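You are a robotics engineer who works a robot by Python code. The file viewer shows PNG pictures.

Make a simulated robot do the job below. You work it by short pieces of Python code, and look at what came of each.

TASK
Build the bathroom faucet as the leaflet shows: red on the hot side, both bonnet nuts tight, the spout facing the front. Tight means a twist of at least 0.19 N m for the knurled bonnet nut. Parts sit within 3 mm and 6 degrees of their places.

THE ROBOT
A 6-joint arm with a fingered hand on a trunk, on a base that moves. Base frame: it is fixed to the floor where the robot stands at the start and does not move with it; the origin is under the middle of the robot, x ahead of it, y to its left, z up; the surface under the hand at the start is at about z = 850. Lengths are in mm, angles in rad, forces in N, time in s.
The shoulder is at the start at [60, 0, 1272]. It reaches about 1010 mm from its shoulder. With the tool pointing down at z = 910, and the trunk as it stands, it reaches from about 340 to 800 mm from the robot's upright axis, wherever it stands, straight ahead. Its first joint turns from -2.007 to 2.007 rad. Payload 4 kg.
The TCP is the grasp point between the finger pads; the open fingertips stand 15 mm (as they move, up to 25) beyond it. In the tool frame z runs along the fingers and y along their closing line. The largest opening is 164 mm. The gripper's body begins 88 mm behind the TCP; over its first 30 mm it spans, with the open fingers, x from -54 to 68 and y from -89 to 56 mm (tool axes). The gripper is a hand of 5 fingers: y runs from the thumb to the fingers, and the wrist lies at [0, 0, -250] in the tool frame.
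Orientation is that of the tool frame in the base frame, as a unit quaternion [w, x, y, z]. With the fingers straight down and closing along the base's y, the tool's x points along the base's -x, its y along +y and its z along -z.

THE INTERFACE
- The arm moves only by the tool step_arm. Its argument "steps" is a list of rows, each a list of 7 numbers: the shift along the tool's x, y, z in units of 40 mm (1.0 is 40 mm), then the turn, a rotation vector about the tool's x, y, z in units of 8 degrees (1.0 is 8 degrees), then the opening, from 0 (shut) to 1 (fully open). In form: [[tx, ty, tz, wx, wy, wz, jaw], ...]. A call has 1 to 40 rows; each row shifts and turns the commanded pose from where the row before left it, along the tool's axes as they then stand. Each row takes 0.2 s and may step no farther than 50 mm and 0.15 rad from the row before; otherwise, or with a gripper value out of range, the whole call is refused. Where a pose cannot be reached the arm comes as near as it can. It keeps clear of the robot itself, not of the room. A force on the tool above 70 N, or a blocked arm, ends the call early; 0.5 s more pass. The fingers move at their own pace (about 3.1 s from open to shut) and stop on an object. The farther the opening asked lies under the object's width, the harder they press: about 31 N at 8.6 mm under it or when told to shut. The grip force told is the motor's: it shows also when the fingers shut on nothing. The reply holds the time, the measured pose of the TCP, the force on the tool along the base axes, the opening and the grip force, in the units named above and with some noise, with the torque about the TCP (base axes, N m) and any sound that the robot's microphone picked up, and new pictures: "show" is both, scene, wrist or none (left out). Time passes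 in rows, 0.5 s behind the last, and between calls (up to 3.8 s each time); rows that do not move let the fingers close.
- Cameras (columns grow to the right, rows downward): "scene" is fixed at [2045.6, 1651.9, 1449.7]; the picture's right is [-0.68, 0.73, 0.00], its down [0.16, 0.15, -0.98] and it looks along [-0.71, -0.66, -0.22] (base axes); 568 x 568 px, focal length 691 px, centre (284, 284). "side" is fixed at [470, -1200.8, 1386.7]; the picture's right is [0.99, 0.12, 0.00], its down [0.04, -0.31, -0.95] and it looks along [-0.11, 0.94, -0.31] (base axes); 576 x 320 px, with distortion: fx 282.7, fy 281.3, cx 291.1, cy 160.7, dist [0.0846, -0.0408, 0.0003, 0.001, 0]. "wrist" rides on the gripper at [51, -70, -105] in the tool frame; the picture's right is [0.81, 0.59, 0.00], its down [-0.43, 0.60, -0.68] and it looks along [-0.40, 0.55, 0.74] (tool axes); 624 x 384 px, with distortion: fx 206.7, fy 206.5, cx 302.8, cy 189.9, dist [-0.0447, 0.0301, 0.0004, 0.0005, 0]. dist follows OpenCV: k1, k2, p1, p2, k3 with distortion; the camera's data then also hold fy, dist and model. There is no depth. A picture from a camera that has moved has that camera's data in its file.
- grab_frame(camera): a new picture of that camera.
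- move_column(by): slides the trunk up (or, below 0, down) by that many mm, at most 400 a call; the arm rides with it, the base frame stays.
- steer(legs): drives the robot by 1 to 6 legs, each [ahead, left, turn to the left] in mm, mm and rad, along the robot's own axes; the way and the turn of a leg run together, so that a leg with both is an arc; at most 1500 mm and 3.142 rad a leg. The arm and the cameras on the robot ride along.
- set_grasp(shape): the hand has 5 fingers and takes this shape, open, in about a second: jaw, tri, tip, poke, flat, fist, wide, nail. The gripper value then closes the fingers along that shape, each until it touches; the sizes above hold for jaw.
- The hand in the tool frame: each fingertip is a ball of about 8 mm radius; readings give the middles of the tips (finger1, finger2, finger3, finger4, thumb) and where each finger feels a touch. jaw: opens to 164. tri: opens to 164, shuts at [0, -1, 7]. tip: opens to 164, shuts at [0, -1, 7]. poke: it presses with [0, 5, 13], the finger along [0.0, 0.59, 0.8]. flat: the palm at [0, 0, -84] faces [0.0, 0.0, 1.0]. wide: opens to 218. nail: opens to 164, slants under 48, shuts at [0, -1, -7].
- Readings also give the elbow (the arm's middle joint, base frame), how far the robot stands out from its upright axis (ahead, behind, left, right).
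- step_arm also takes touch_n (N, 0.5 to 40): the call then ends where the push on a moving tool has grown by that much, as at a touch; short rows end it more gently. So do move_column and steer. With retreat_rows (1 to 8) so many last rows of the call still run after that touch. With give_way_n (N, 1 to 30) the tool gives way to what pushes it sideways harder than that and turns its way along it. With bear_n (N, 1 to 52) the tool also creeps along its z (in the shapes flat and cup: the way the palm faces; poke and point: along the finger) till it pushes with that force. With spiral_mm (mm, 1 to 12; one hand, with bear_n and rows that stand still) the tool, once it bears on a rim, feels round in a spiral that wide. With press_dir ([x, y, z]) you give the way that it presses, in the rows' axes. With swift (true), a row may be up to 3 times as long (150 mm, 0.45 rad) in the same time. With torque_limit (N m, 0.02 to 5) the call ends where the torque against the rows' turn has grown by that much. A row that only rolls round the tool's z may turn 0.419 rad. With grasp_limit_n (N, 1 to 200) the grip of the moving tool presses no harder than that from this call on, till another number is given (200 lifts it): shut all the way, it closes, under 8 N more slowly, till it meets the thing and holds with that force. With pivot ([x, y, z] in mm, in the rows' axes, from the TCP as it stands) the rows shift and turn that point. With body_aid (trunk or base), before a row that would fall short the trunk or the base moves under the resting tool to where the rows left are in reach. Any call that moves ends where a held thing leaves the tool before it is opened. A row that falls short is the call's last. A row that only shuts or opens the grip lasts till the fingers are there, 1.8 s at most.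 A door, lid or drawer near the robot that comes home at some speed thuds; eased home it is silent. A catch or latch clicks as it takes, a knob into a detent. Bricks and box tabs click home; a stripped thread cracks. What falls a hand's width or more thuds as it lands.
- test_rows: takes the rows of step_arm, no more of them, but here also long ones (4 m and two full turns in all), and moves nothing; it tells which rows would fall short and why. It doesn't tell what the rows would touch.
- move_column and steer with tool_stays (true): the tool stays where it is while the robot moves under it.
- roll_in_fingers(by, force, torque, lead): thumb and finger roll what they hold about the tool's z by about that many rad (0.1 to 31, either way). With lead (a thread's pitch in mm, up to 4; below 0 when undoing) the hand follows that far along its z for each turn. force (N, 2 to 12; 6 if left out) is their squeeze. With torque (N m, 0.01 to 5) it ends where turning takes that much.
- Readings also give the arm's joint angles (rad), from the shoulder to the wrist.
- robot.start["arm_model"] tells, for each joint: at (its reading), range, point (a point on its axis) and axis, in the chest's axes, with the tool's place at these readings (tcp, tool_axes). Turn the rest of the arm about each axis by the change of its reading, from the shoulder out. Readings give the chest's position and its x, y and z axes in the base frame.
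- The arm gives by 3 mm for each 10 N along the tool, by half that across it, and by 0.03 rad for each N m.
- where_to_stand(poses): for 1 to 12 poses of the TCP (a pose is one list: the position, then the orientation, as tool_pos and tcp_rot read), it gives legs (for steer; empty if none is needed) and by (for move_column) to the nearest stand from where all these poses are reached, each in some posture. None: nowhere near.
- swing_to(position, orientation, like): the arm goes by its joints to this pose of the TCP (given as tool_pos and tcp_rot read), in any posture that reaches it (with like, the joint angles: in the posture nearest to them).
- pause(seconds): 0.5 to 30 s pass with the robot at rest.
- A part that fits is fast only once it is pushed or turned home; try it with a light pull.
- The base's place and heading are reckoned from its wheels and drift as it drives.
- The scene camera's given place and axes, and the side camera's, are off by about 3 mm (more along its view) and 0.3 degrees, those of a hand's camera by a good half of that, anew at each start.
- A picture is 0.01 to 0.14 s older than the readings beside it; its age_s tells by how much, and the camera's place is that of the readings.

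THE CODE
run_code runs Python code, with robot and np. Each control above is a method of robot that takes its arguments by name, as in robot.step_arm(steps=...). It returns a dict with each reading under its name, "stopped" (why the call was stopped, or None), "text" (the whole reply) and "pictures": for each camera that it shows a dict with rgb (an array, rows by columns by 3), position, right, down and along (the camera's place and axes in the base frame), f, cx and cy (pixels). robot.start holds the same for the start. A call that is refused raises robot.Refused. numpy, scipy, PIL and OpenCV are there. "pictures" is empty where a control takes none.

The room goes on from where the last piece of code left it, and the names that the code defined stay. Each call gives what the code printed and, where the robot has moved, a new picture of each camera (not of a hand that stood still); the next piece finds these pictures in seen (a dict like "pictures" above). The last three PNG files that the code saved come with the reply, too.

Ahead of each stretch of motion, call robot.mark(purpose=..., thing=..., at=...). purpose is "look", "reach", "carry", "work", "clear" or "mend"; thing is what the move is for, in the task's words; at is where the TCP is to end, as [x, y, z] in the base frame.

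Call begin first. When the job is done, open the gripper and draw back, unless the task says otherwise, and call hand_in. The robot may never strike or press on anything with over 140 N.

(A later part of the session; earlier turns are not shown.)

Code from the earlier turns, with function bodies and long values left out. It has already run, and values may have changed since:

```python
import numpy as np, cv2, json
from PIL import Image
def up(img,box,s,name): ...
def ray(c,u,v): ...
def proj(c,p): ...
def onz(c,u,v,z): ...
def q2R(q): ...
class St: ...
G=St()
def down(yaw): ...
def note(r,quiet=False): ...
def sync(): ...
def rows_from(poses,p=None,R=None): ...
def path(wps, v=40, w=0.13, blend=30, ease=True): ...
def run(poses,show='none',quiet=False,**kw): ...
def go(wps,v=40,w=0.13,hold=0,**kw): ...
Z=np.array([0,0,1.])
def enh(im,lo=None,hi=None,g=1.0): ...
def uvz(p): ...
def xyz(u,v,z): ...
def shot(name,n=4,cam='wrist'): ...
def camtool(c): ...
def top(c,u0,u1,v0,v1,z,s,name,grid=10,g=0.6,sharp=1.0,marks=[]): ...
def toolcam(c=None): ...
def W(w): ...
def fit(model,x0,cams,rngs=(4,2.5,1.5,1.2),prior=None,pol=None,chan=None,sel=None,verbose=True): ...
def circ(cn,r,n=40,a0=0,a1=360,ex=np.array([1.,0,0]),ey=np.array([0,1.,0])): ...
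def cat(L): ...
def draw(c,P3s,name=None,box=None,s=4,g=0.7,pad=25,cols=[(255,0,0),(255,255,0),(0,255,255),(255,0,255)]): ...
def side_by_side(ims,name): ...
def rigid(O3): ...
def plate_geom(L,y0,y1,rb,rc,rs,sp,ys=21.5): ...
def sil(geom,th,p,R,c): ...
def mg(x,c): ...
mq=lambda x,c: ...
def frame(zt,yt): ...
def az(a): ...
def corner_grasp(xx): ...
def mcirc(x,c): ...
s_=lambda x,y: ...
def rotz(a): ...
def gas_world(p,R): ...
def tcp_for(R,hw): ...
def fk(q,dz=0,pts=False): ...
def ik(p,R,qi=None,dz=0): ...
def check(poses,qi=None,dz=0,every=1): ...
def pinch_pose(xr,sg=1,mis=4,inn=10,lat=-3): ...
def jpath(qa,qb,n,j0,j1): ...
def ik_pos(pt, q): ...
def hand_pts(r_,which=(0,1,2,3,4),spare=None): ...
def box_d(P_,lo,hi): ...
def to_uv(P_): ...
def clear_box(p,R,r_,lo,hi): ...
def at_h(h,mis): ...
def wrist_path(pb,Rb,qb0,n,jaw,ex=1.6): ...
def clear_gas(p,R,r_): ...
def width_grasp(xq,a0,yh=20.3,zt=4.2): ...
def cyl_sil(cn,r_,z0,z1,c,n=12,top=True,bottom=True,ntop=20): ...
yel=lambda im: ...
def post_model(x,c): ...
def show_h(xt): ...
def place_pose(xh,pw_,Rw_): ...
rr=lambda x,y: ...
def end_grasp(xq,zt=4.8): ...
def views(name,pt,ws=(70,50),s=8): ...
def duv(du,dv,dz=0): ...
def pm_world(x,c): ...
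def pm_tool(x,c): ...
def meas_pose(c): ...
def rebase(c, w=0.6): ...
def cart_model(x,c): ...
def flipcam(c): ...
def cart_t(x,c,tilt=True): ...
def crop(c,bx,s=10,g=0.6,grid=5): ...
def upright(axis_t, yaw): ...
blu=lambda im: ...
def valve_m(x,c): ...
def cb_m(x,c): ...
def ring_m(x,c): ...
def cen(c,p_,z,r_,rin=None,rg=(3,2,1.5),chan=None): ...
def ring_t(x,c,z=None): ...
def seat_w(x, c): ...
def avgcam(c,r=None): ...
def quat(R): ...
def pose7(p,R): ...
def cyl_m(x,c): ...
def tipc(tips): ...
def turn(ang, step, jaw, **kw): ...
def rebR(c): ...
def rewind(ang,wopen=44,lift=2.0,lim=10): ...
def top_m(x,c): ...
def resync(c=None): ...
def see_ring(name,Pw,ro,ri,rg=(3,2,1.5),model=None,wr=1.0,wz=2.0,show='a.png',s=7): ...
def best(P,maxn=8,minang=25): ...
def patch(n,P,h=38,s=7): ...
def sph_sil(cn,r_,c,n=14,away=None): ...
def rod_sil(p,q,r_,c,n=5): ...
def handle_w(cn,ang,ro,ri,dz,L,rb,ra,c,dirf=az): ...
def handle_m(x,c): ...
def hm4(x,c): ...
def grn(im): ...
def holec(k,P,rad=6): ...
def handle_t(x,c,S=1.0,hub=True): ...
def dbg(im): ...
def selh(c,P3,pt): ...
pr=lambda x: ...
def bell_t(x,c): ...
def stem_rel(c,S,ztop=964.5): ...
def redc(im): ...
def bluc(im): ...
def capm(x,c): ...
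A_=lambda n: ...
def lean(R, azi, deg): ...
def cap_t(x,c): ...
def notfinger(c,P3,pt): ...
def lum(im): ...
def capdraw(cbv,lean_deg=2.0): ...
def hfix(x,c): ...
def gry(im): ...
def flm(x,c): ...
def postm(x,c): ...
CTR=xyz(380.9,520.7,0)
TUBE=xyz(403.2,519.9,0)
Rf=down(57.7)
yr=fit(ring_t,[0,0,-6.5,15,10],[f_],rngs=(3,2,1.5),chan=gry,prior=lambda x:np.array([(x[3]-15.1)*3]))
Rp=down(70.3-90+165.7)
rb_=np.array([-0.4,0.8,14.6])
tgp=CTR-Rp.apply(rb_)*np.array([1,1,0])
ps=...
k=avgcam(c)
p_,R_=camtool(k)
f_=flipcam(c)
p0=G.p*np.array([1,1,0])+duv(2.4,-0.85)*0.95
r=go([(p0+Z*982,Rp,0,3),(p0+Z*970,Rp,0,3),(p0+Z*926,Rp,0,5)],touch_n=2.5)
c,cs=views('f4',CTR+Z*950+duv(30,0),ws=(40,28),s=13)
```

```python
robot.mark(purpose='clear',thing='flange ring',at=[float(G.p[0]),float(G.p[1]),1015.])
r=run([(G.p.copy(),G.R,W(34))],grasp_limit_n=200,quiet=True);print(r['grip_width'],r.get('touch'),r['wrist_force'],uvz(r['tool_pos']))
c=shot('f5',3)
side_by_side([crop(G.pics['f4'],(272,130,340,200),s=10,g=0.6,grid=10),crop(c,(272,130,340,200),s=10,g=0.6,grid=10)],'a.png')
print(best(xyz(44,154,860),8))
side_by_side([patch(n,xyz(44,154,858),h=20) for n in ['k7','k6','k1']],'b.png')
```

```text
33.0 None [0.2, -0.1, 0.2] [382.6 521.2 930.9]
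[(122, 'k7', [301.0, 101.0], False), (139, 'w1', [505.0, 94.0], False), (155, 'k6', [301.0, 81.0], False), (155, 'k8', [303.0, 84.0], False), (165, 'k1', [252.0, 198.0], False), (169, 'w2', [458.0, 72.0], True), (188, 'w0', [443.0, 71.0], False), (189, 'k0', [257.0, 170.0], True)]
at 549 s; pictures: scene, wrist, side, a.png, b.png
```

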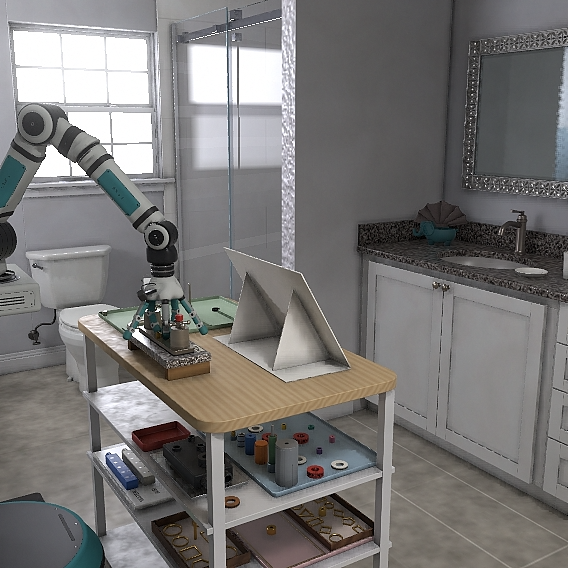

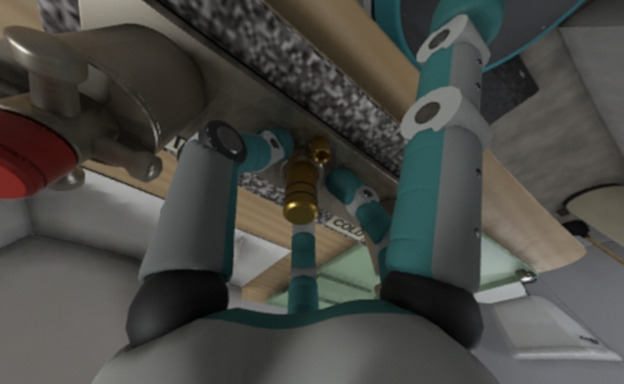

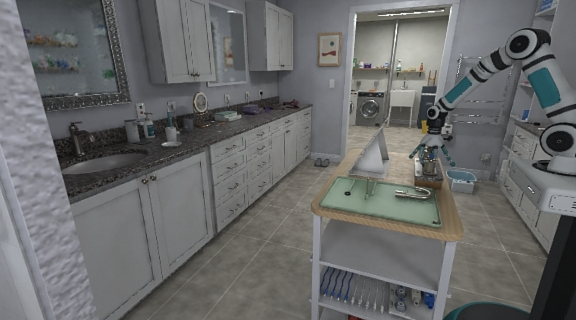

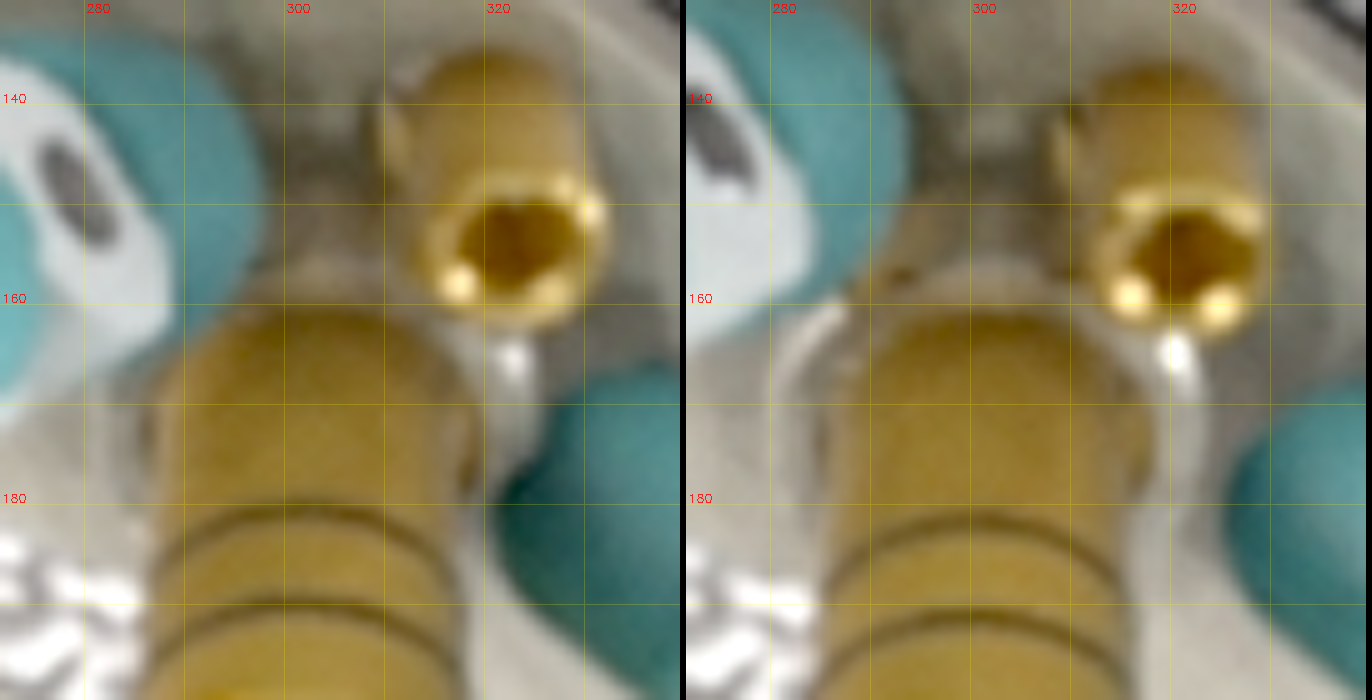

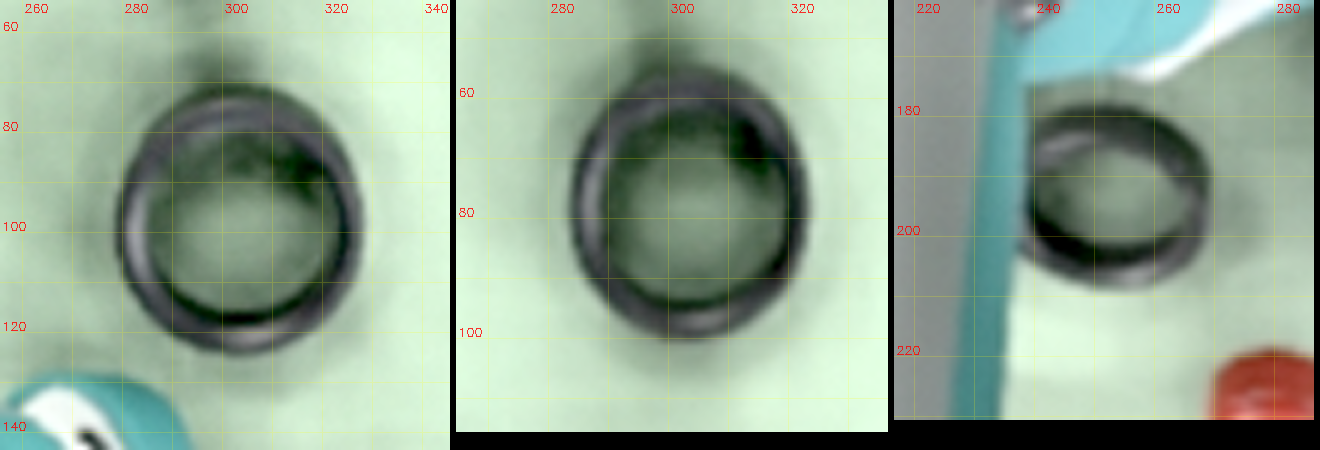

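```python
def torus_sil(cn,R0,rt,c,n=32,hz=0.0):
    a=np.radians(np.arange(n)*360/n);er=np.stack([np.cos(a),np.sin(a),0*a],1);t=np.stack([-np.sin(a),np.cos(a),0*a],1)
    P=cn+R0*er;d=P-c['position'];d/=np.linalg.norm(d,axis=1)[:,None];e=np.cross(t,d);e/=np.linalg.norm(e,axis=1)[:,None]
    s=np.sign(e[:,2:3])*hz*Z
    return np.concatenate([P+rt*e+s,P-rt*e-s]),np.concatenate([t,t])
def orm(x,c): return torus_sil(xyz(x[0],x[1],x[2]),x[3],x[4],c,hz=x[5])
def purp(im): im=im.astype(np.float32);return np.clip((im[...,1]-0.5*(im[...,0]+im[...,2]))/(im.sum(-1)/3+10)*400,-10,60)+np.minimum(im[...,1],70)*0.5
kk=[A_(n) for n in ['k7','k6','k1','k8']]
xo=fit(orm,[44,154,857.5,11.7,1.9,1.0],kk,rngs=(4,3,2,1.5,1.2),chan=purp);print(xo.round(2))
side_by_side([draw(k,[orm(xo,k)[0]],None,s=8,pad=6) for k in kk[:3]],'a.png')
top(kk[0],10,100,120,200,866,8,'b.png')
c=G.pics['leaf2'];Image.fromarray(crop(c,(265,115,395,210),s=9,g=1.0,grid=50)[::-1,::-1].copy()).save('c.png')
```

```text
fit n [38, 61, 42, 59] rms px 0.43
[ 45.8  154.85 859.26  11.69   1.25   0.67]
at 549 s; pictures: a.png, b.png, c.png
```

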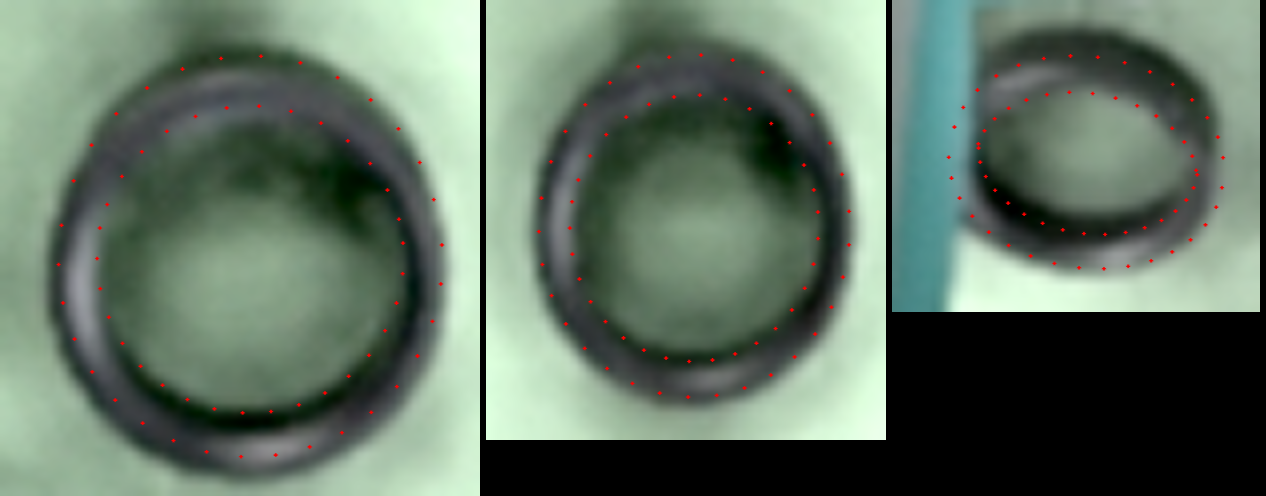

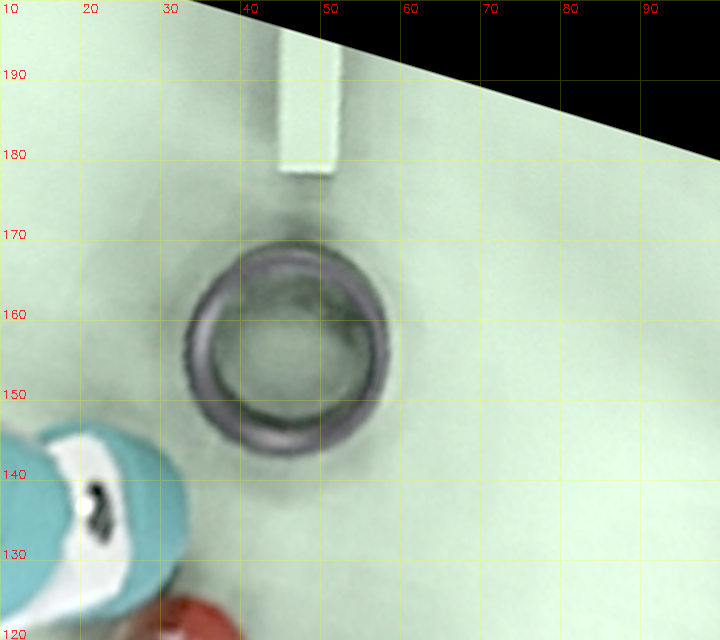

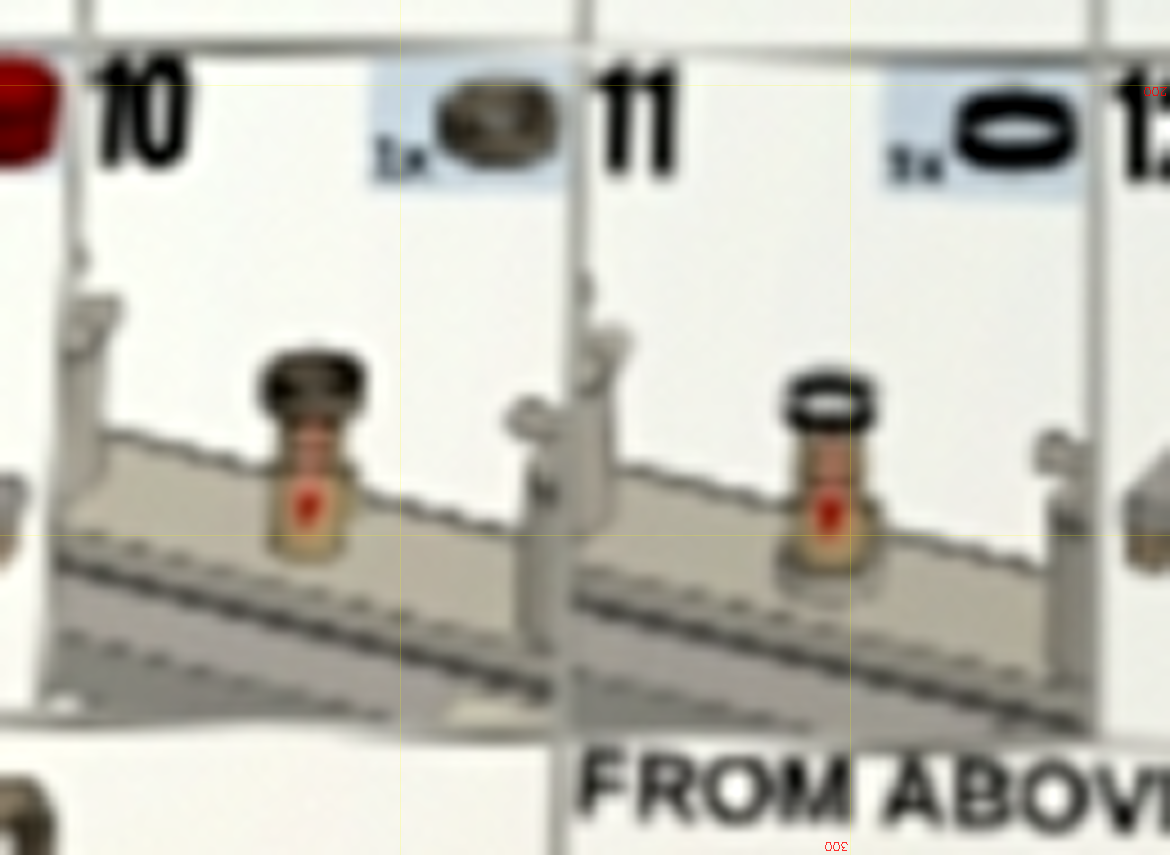

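```python
def onx(c,u,v,x):
    o,d=ray(c,u,v);return o+d*(x-o[0])/d[0]
for n in ['w1','w3','f5','f4']:
    c_=G.pics[n];print(n,c_['w'])
side_by_side([crop(G.pics[n],(170,95,310,200),s=5,g=0.7,grid=10) for n in ['w1','w3']],'a.png')
t_=toolcam(G.pics['w1'])
for x_ in (10,12,14):
    print(x_,'nail35',onx(t_,208.7,124.5,x_).round(1),'tri33',onx(t_,229,137,x_).round(1))
```

```text
w1 35.0
w3 19.6
f5 33.0
f4 25.7
10 nail35 [ 10.  -63.7 -43. ] tri33 [ 10.  -56.4 -40.2]
12 nail35 [ 12. -64. -46.] tri33 [ 12.  -57.  -43.3]
14 nail35 [ 14.  -64.3 -49.1] tri33 [ 14.  -57.6 -46.5]
at 549 s; pictures: a.png
```

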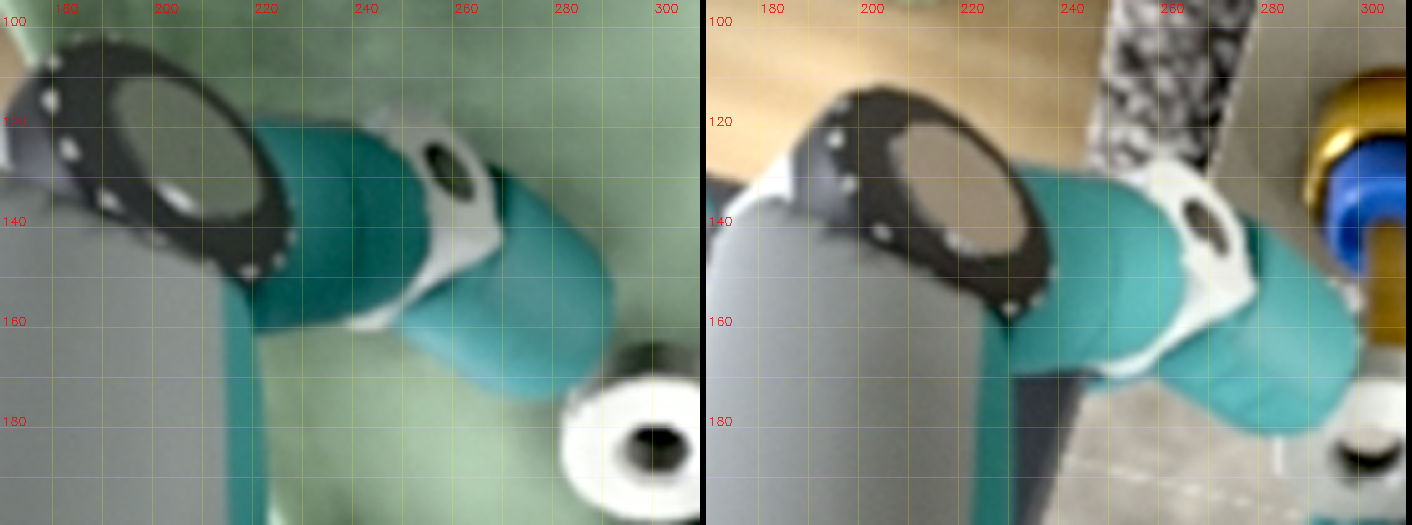

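```python
resync(c);pz=G.p*np.array([1,1,0])
r=go([(pz+Z*975,Rp,W(34),18),(pz+duv(-3,-3,1020),Rp,W(34),24)],quiet=True)
r=note(robot.set_grasp(shape='nail'),True);G.j=1.0
OR=xyz(45.8,154.8,860.5);Ro=down(115.7);tg=OR*np.array([1,1,0])+Z*855
robot.mark(purpose='reach',thing='O-ring',at=[float(v) for v in tg])
ps=path([(xyz(250,350,1020),down(135),W(95)),(xyz(62,165,975),Ro,W(37)),(tg+duv(2,1,60),Ro,W(37),28),(tg+Z*30,Ro,W(37),14)])
print(len(ps),robot.test_rows(steps=rows_from(ps))['text'][:60])
r=run(ps,grasp_limit_n=200);print(r['fingertips'])
c,cs=views('o0',CTR+Z*950+duv(30,0),ws=(45,30),s=12)
k=avgcam(c);p_,R_=camtool(k)
def orm2(x,c): return torus_sil(xyz(x[0],x[1],x[2]),11.8,1.7,c,hz=1.4)
def dark(im): return np.minimum(np.sqrt(im[...,1]+4)*12,115)
xo=fit(orm2,[45.8,154.8,857.7],[k],rngs=(3,2,1.5),chan=dark,prior=lambda x:np.array([(x[2]-857.7)*3]));print(xo.round(1),'tool',uvz(p_))
draw(k,[orm2(xo,k)[0]],'c.png',s=9,pad=30,g=0.8)
```

```text
18 every row is in reach
fingertips at the last pose, as now be
{'t': 557.0, 'stopped': None, 'tool_pos': [543.7, -13.1, 882.7], 'wrist_force': [-0.1, -0.2, -0.6], 'wrist_torque': [0.01, 0.02, 0.04], 'grip_width': 84.2, 'finger_force': 0.0}
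   yaw/tilt [115.3   0.1  -0.1] joints [-0.075, 1.038, 0.0, 1.047, 0.002, 1.056, -0.648]
    joints allow a turn about the tool's z of : [3.665, -2.269]
    stops so far : 1, the hardest at 89 N
[[110.9, -35.7, -8.5], [14.7, 21.2, -8.7], [-15.7, 20.1, -8.2], [-110.4, -35.6, -8.3], [0.8, -62.6, 6.0]]
fit n [60] rms px 0.48
[ 44.3 155.3 857.8] tool [ 42.9 157.  882.9]
at 558 s; hardest force stop 89 N; pictures: scene, wrist, side, a.png, b.png, c.png
```

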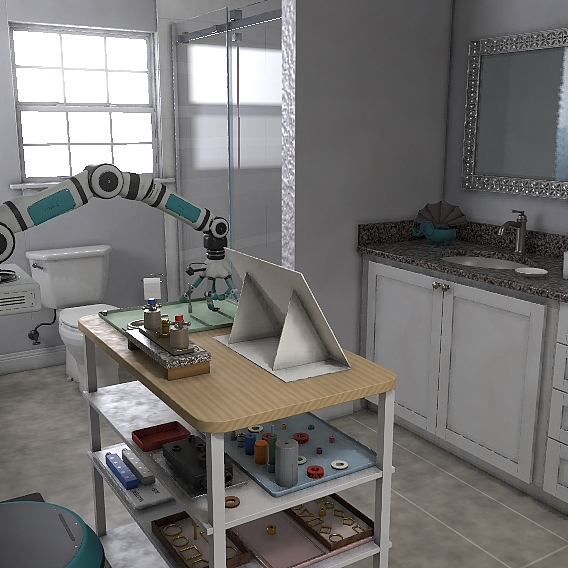

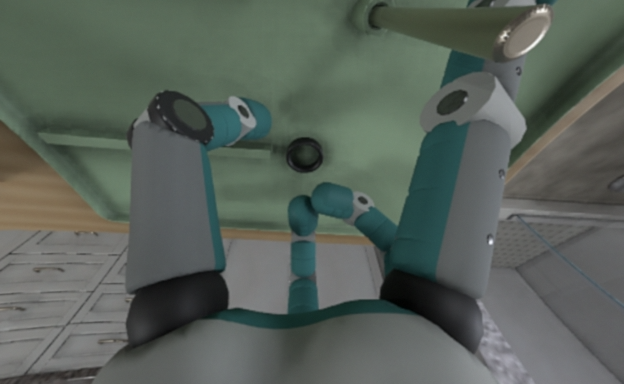

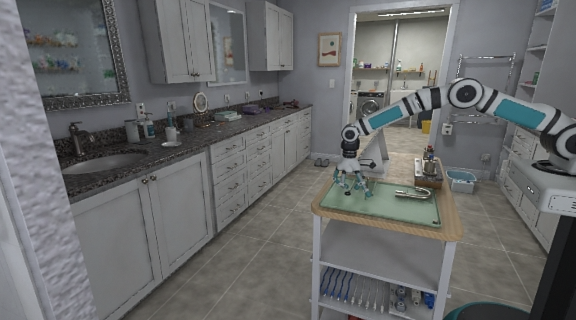

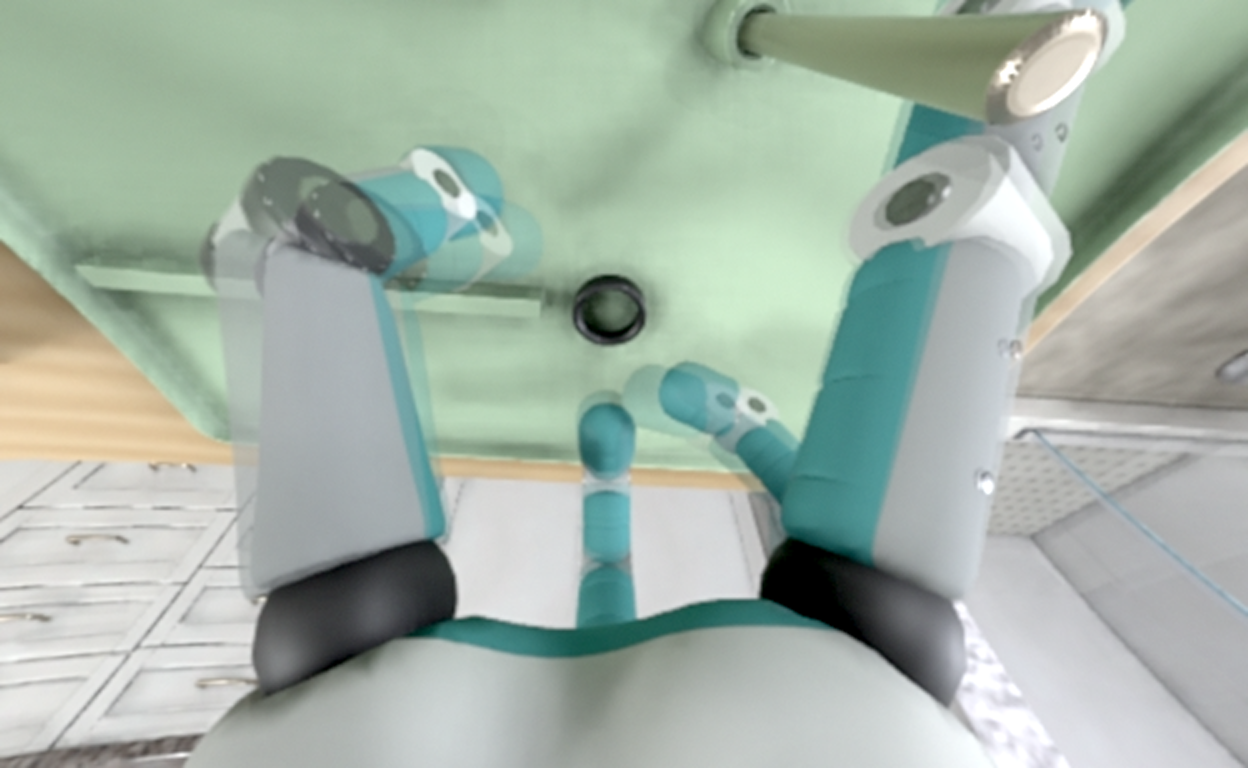

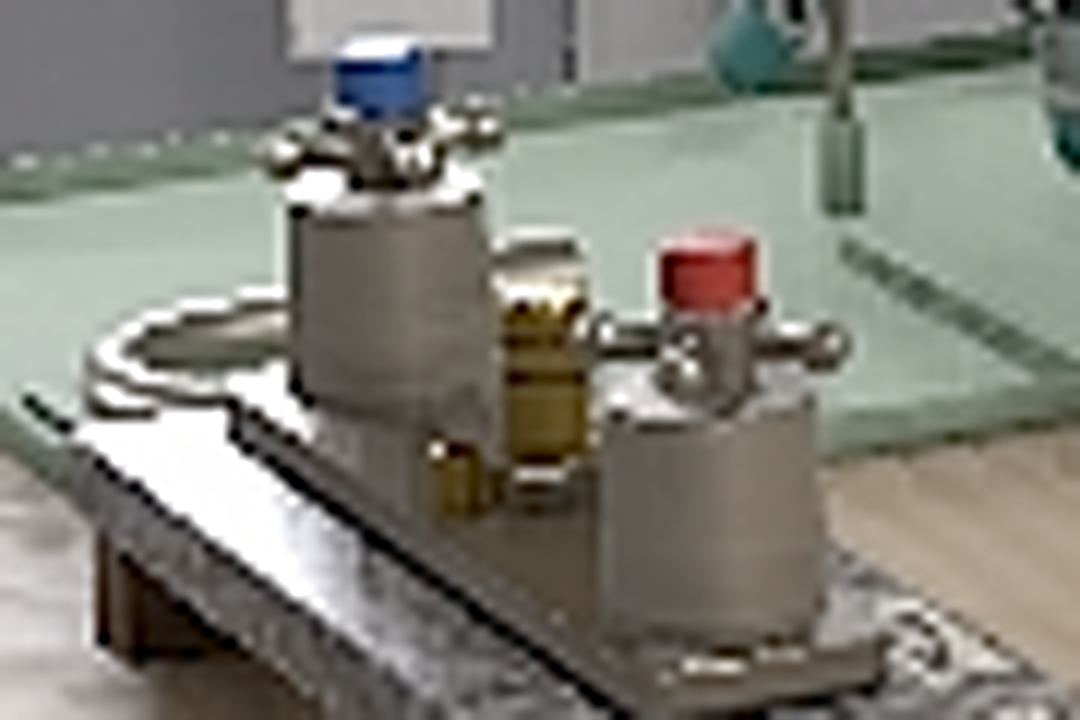

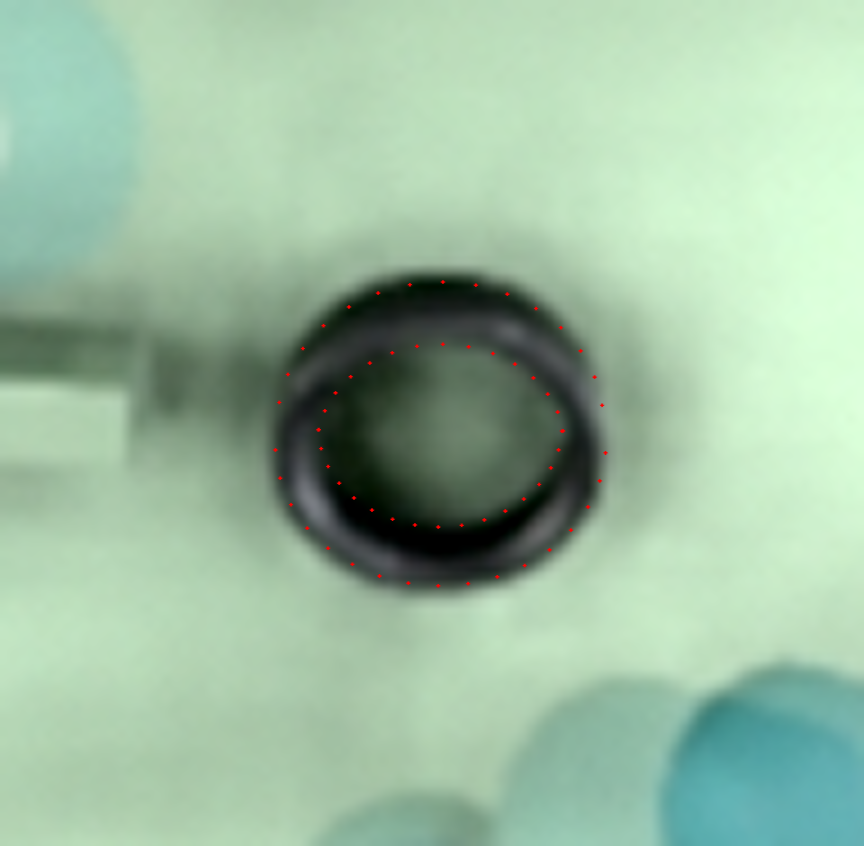

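```python
for r in G.log[-4:]:
    print(r['t'],r['stopped'],uvz(r['tool_pos']),r['wrist_force'],r['wrist_torque'],r['grip_width'],r.get('touch'),r['fingertips'],{k:v for k,v in r.items() if 'heard' in k or 'stops' in k});print()
print(G.log[-3]['text'][:900])
cs=shot('o0s2',4,'scene');c0=G.pics['f0s'];q=proj(cs,CTR+Z*950+duv(30,0));b=(int(q[0]-36),int(q[1]-30),int(q[0]+50),int(q[1]+40))
side_by_side([crop(c0,b,s=8,g=0.7,grid=10),crop(cs,b,s=8,g=0.7,grid=10)],'a.png')
c=shot('o0b',3);up(enh(c['rgbf'],g=0.7),(0,0,624,384),2,'b.png')
```

```text
548.5 None [382.6 521.2 930.9] [0.2, -0.1, 0.2] [-0.02, 0.0, 0.01] 33.0 None [[98.0, -31.6, 1.7], [14.7, 20.1, 6.8], [-13.8, 19.7, 6.8], [-96.3, -30.9, 2.2], [-0.2, -25.0, 6.8]] {}

550.8 stopped in row 8: the force on the tool passed its limit at 89 N (the readings are from after the stop); the commanded pose is now the measured one [377.9 527.4 929.2] [1.2, -2.5, 4.6] [-0.09, -0.11, 0.2] 34.5 [None, [16.1, 11.3, 5.1], [-6.2, 9.8, 4.3], [-85.6, -33.9, -20.7], [0.6, -12.3, 3.7]] [[98.5, -32.2, 0.2], [17.3, 13.6, 2.8], [-9.3, 11.8, 2.0], [-96.0, -29.8, 1.3], [-0.2, -18.4, 2.5]] {'stops so far': '1, the hardest at 89 N'}

551.7 None [377.8 530.5 940.2] [2.2, 3.2, 27.4] [-0.86, 0.45, 0.01] 130.3 [None, [32.1, 36.8, 19.7], None, None, None] [[111.9, -36.3, -10.6], [30.2, 37.5, 11.1], [-50.8, 70.3, 7.7], [-109.5, -35.8, -7.4], [-0.4, -86.6, 8.4]] {'stops so far': '1, the hardest at 89 N'}

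557.0 None [ 43.1 157.4 882.7] [-0.1, -0.2, -0.6] [0.01, 0.02, 0.04] 84.2 None [[110.9, -35.7, -8.5], [14.7, 21.2, -8.7], [-15.7, 20.1, -8.2], [-110.4, -35.6, -8.3], [0.8, -62.6, 6.0]] {'stops so far': '1, the hardest at 89 N'}

t: 550.8
tool_pos: [959.5, 262.7, 929.2]
tcp_rot: [-0.065, 0.801, -0.595, -0.028]
wrist_force: [1.2, -2.5, 4.6]
wrist_torque: [-0.09, -0.11, 0.2]
grip_width: 34.5
finger_force: 21.1
shape: tri
fingertips: [[98.5, -32.2, 0.2], [17.3, 13.6, 2.8], [-9.3, 11.8, 2.0], [-96.0, -29.8, 1.3], [-0.2, -18.4, 2.5]]
touch: [-, [16.1, 11.3, 5.1], [-6.2, 9.8, 4.3], [-85.6, -33.9, -20.7], [0.6, -12.3, 3.7]]
joint angles: [0.67, 0.421, 0.0, 2.019, -0.183, 0.618, -1.098]
elbow: [1120.7, -7.0, 1463.3]
joints allow a turn about the tool's z of: [4.014, -1.92]
trunk travel left (down, up): [-683.0, 307.0]
robot x, y, heading: [1282.1, -168.6, 2.862]
stands out: [495.0, 312.0, 319.0, 435.0]
chest position: [1281.6, -170.2, 1153.3]
chest axes: [[-0.9612, 0.2759, -0.0005], [-0.2759, -0.9612, -0.0005], [-0.0006, -0.0003, 1.0]]
stops so far: 1, the hardest at 89 N
stopped in row 8: the force on the tool passed it
at 558 s; pictures: a.png, b.png
```

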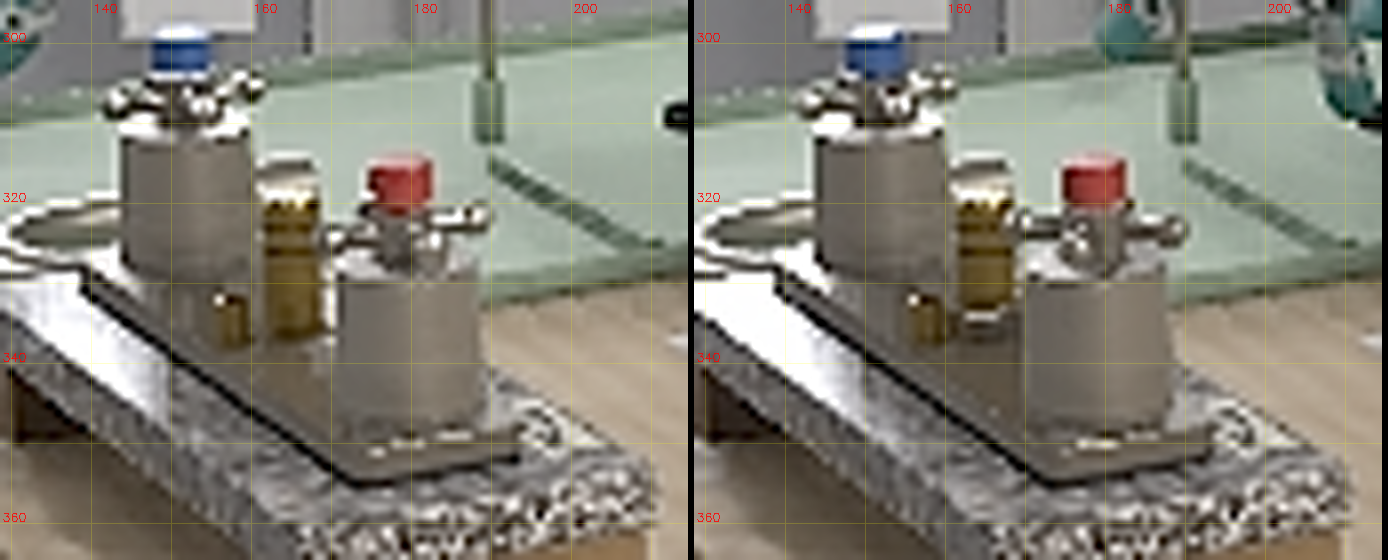

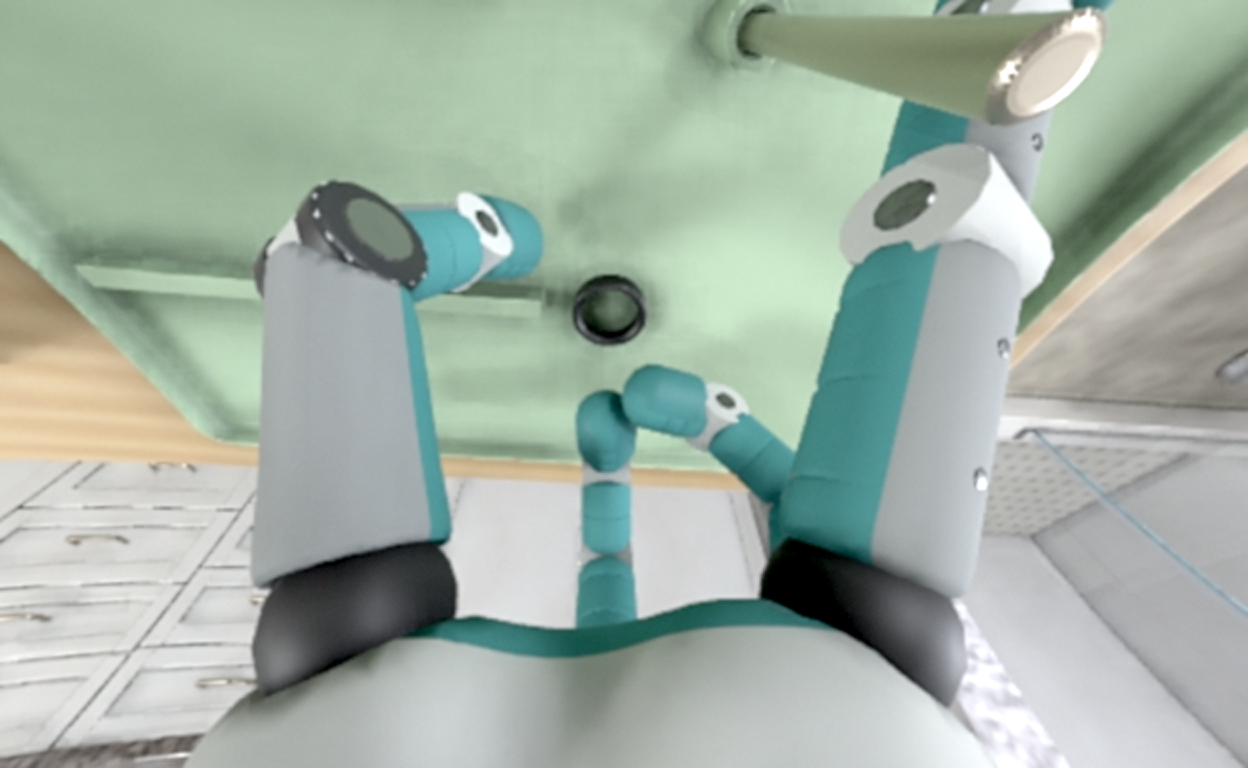

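```python
_resync=resync
def resync(c=None):
    if c is not None:
        assert np.linalg.norm(camtool(avgcam(c))[0]-np.array(G.last['tool_pos']))<4,'stale picture'
    _resync(c)
_run=run
def run(poses,show='none',quiet=False,**kw):
    assert np.linalg.norm(G.p-np.array(G.last['tool_pos']))<12,'bookkeeping off'
    assert (G.R.inv()*q2R(G.last['tcp_rot'])).magnitude()<0.08,'orientation bookkeeping off'
    r=_run(poses,show,quiet,**kw)
    if r['stopped'] and 'passed its limit' in r['stopped']: raise RuntimeError(r['stopped'])
    return r
a=G.pics['f0s']['rgbf'];b_=G.pics['o0s2']['rgbf'];b_=b_*(a.mean()/b_.mean())
d=np.clip(np.abs(a-b_).mean(-1)*5,0,255).astype(np.uint8)
up(np.dstack([d]*3),(70,230,410,430),4,'a.png')
sd=shot('o0d',4,'side');up(enh(sd['rgbf'],g=0.7),(300,110,470,240),7,'b.png')
print([n for n in G.pics if n.endswith('d') or n.startswith('d_')])
```

```text
['d_t2', 'd_drop', 'd_q4', 'n0d', 'c0d', 'o0d']
at 558 s; pictures: a.png, b.png
```

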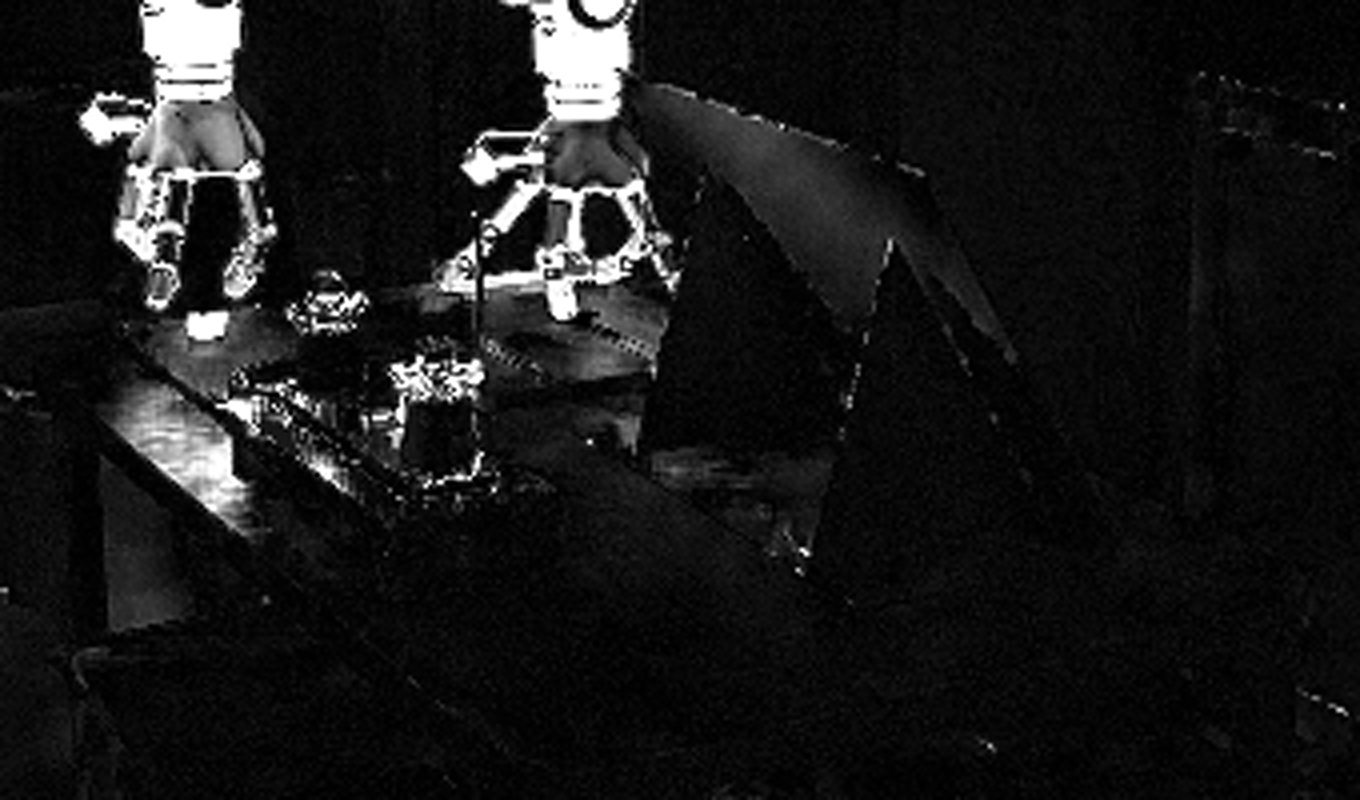

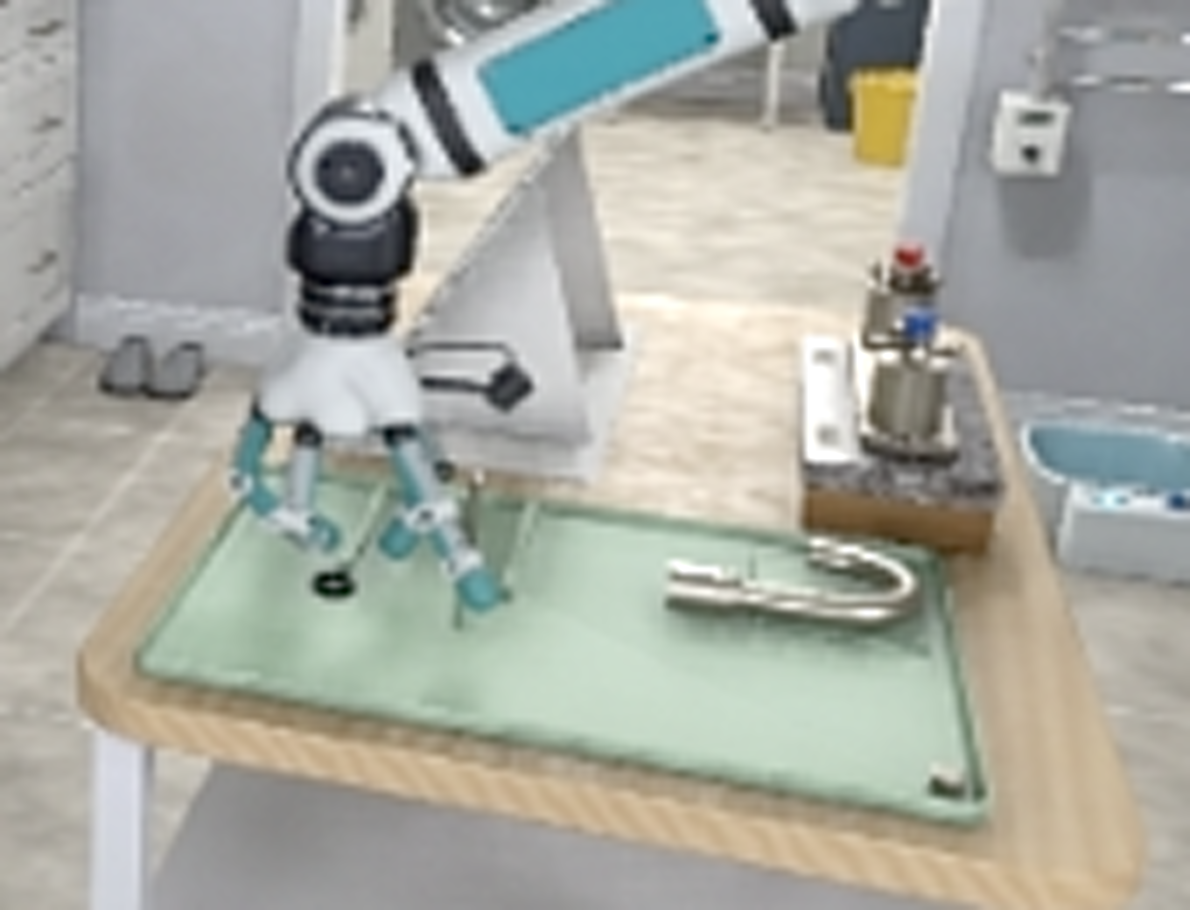

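```python
robot.mark(purpose='mend',thing='O-ring',at=[float(v) for v in G.p])
r=run([(G.p.copy(),G.R,W(100))],grasp_limit_n=200);print(r['fingertips'])
r=run([(G.p.copy(),G.R,W(37))]);print(r['fingertips'])
```

```text
{'t': 559.9, 'stopped': None, 'tool_pos': [543.7, -13.2, 882.7], 'wrist_force': [-0.1, -0.5, 0.0], 'wrist_torque': [0.0, 0.03, -0.01], 'grip_width': 99.4, 'finger_force': 0.0}
   yaw/tilt [115.3   0.1  -0.1] joints [-0.075, 1.038, 0.0, 1.047, 0.002, 1.058, -0.648]
    mean force : [0.02, 0.11, -0.03]
    joints allow a turn about the tool's z of : [3.665, -2.269]
    stops so far : 1, the hardest at 89 N
[[109.1, -36.0, -7.1], [34.6, 47.0, 7.9], [-34.2, 46.7, 5.5], [-108.1, -35.3, -6.9], [-0.4, -57.7, 6.7]]
{'t': 562.1, 'stopped': None, 'tool_pos': [543.7, -13.2, 882.7], 'wrist_force': [-0.4, -0.5, 0.3], 'wrist_torque': [-0.02, 0.03, 0.01], 'grip_width': 36.0, 'finger_force': 0.0}
   yaw/tilt [115.3   0.1  -0.1] joints [-0.075, 1.038, 0.0, 1.047, 0.002, 1.058, -0.648]
    mean force : [0.1, -0.01, -0.01]
    joints allow a turn about the tool's z of : [3.665, -2.269]
    stops so far : 1, the hardest at 89 N
[[109.9, -36.3, -8.3], [15.4, 21.0, -7.6], [-16.1, 21.2, -7.0], [-112.1, -35.9, -10.0], [-0.1, -27.1, -6.9]]
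at 562 s; pictures: scene, wrist, side
```

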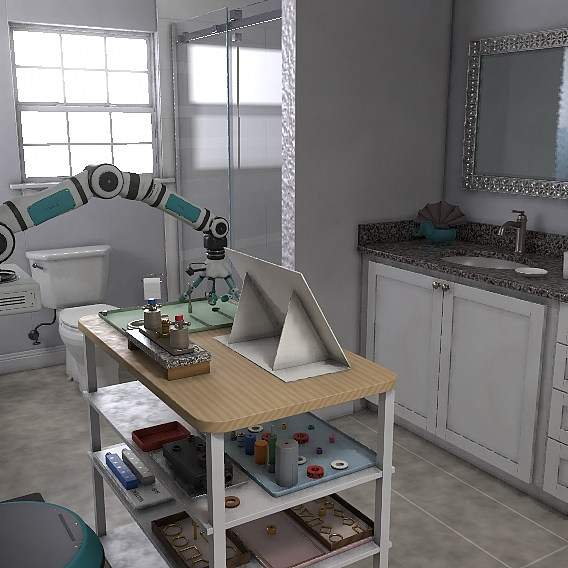

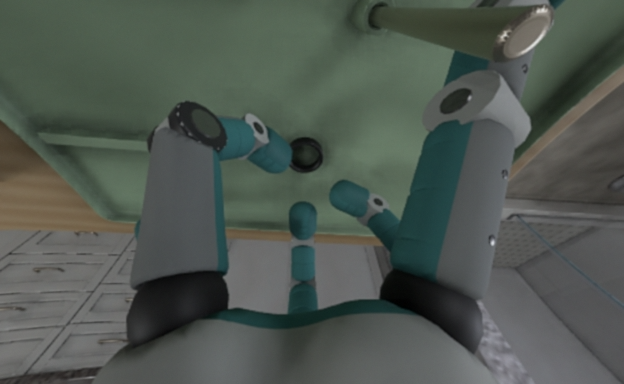

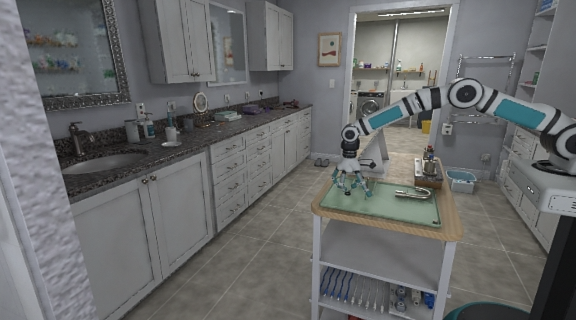

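```python
c=shot('o1',3);k=avgcam(c);p_,R_=camtool(k)
xo=fit(orm2,[44.3,155.3,857.7],[k],rngs=(3,2,1.5),chan=dark,prior=lambda x:np.array([(x[2]-857.7)*3]));print(xo.round(1),'tool',uvz(p_),'rod',uvz(onz(k,523,35,953.4)))
resync(c)
tg=xyz(xo[0],xo[1],0);e=tg-G.p;e[2]=0;pe=G.p*np.array([1,1,0])+0.9*e
robot.mark(purpose='reach',thing='O-ring',at=[float(tg[0]),float(tg[1]),855.])
r=go([(pe+Z*868,Ro,W(37),8),(pe+Z*850,Ro,W(37),4)],touch_n=3)
c=shot('o2',3);k=avgcam(c);p_,R_=camtool(k)
xo=fit(orm2,list(xo),[k],rngs=(3,2,1.5),chan=dark,prior=lambda x:np.array([(x[2]-857.7)*3]));print(xo.round(1),'tool',uvz(p_))
draw(k,[orm2(xo,k)[0]],'a.png',s=8,pad=35,g=0.8)
```

```text
fit n [46] rms px 0.41
[ 44.4 155.  857.7] tool [ 43.  156.9 882.9] rod [127.  132.6 953.4]
{'t': 564.6, 'stopped': "stopped in row 8: the force on the tool changed by as much as was asked; the commanded pose now lies on the row's line, as far along as the tool got", 'tool_pos': [543.9, -15.8, 855.0], 'wrist_force': [0.8, 1.3, 0.7], 'wrist_torque': [0.0, 0.01, -0.01], 'grip_width': 36.9, 'finger_force': 0.0}
   yaw/tilt [115.3   0.1  -0.1] joints [-0.079, 1.08, 0.0, 1.047, 0.002, 1.016, -0.644]
    joints allow a turn about the tool's z of : [3.665, -2.269]
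    stops so far : 1, the hardest at 89 N
    stopped in row 8 : the force on the tool changed by as much as was asked; the commanded pose now lies on the row's line, as far along as the tool got
fit n [47] rms px 0.45
[ 43.5 155.8 857.7] tool [ 44.3 155.3 855. ]
at 565 s; pictures: scene, wrist, side, a.png
```

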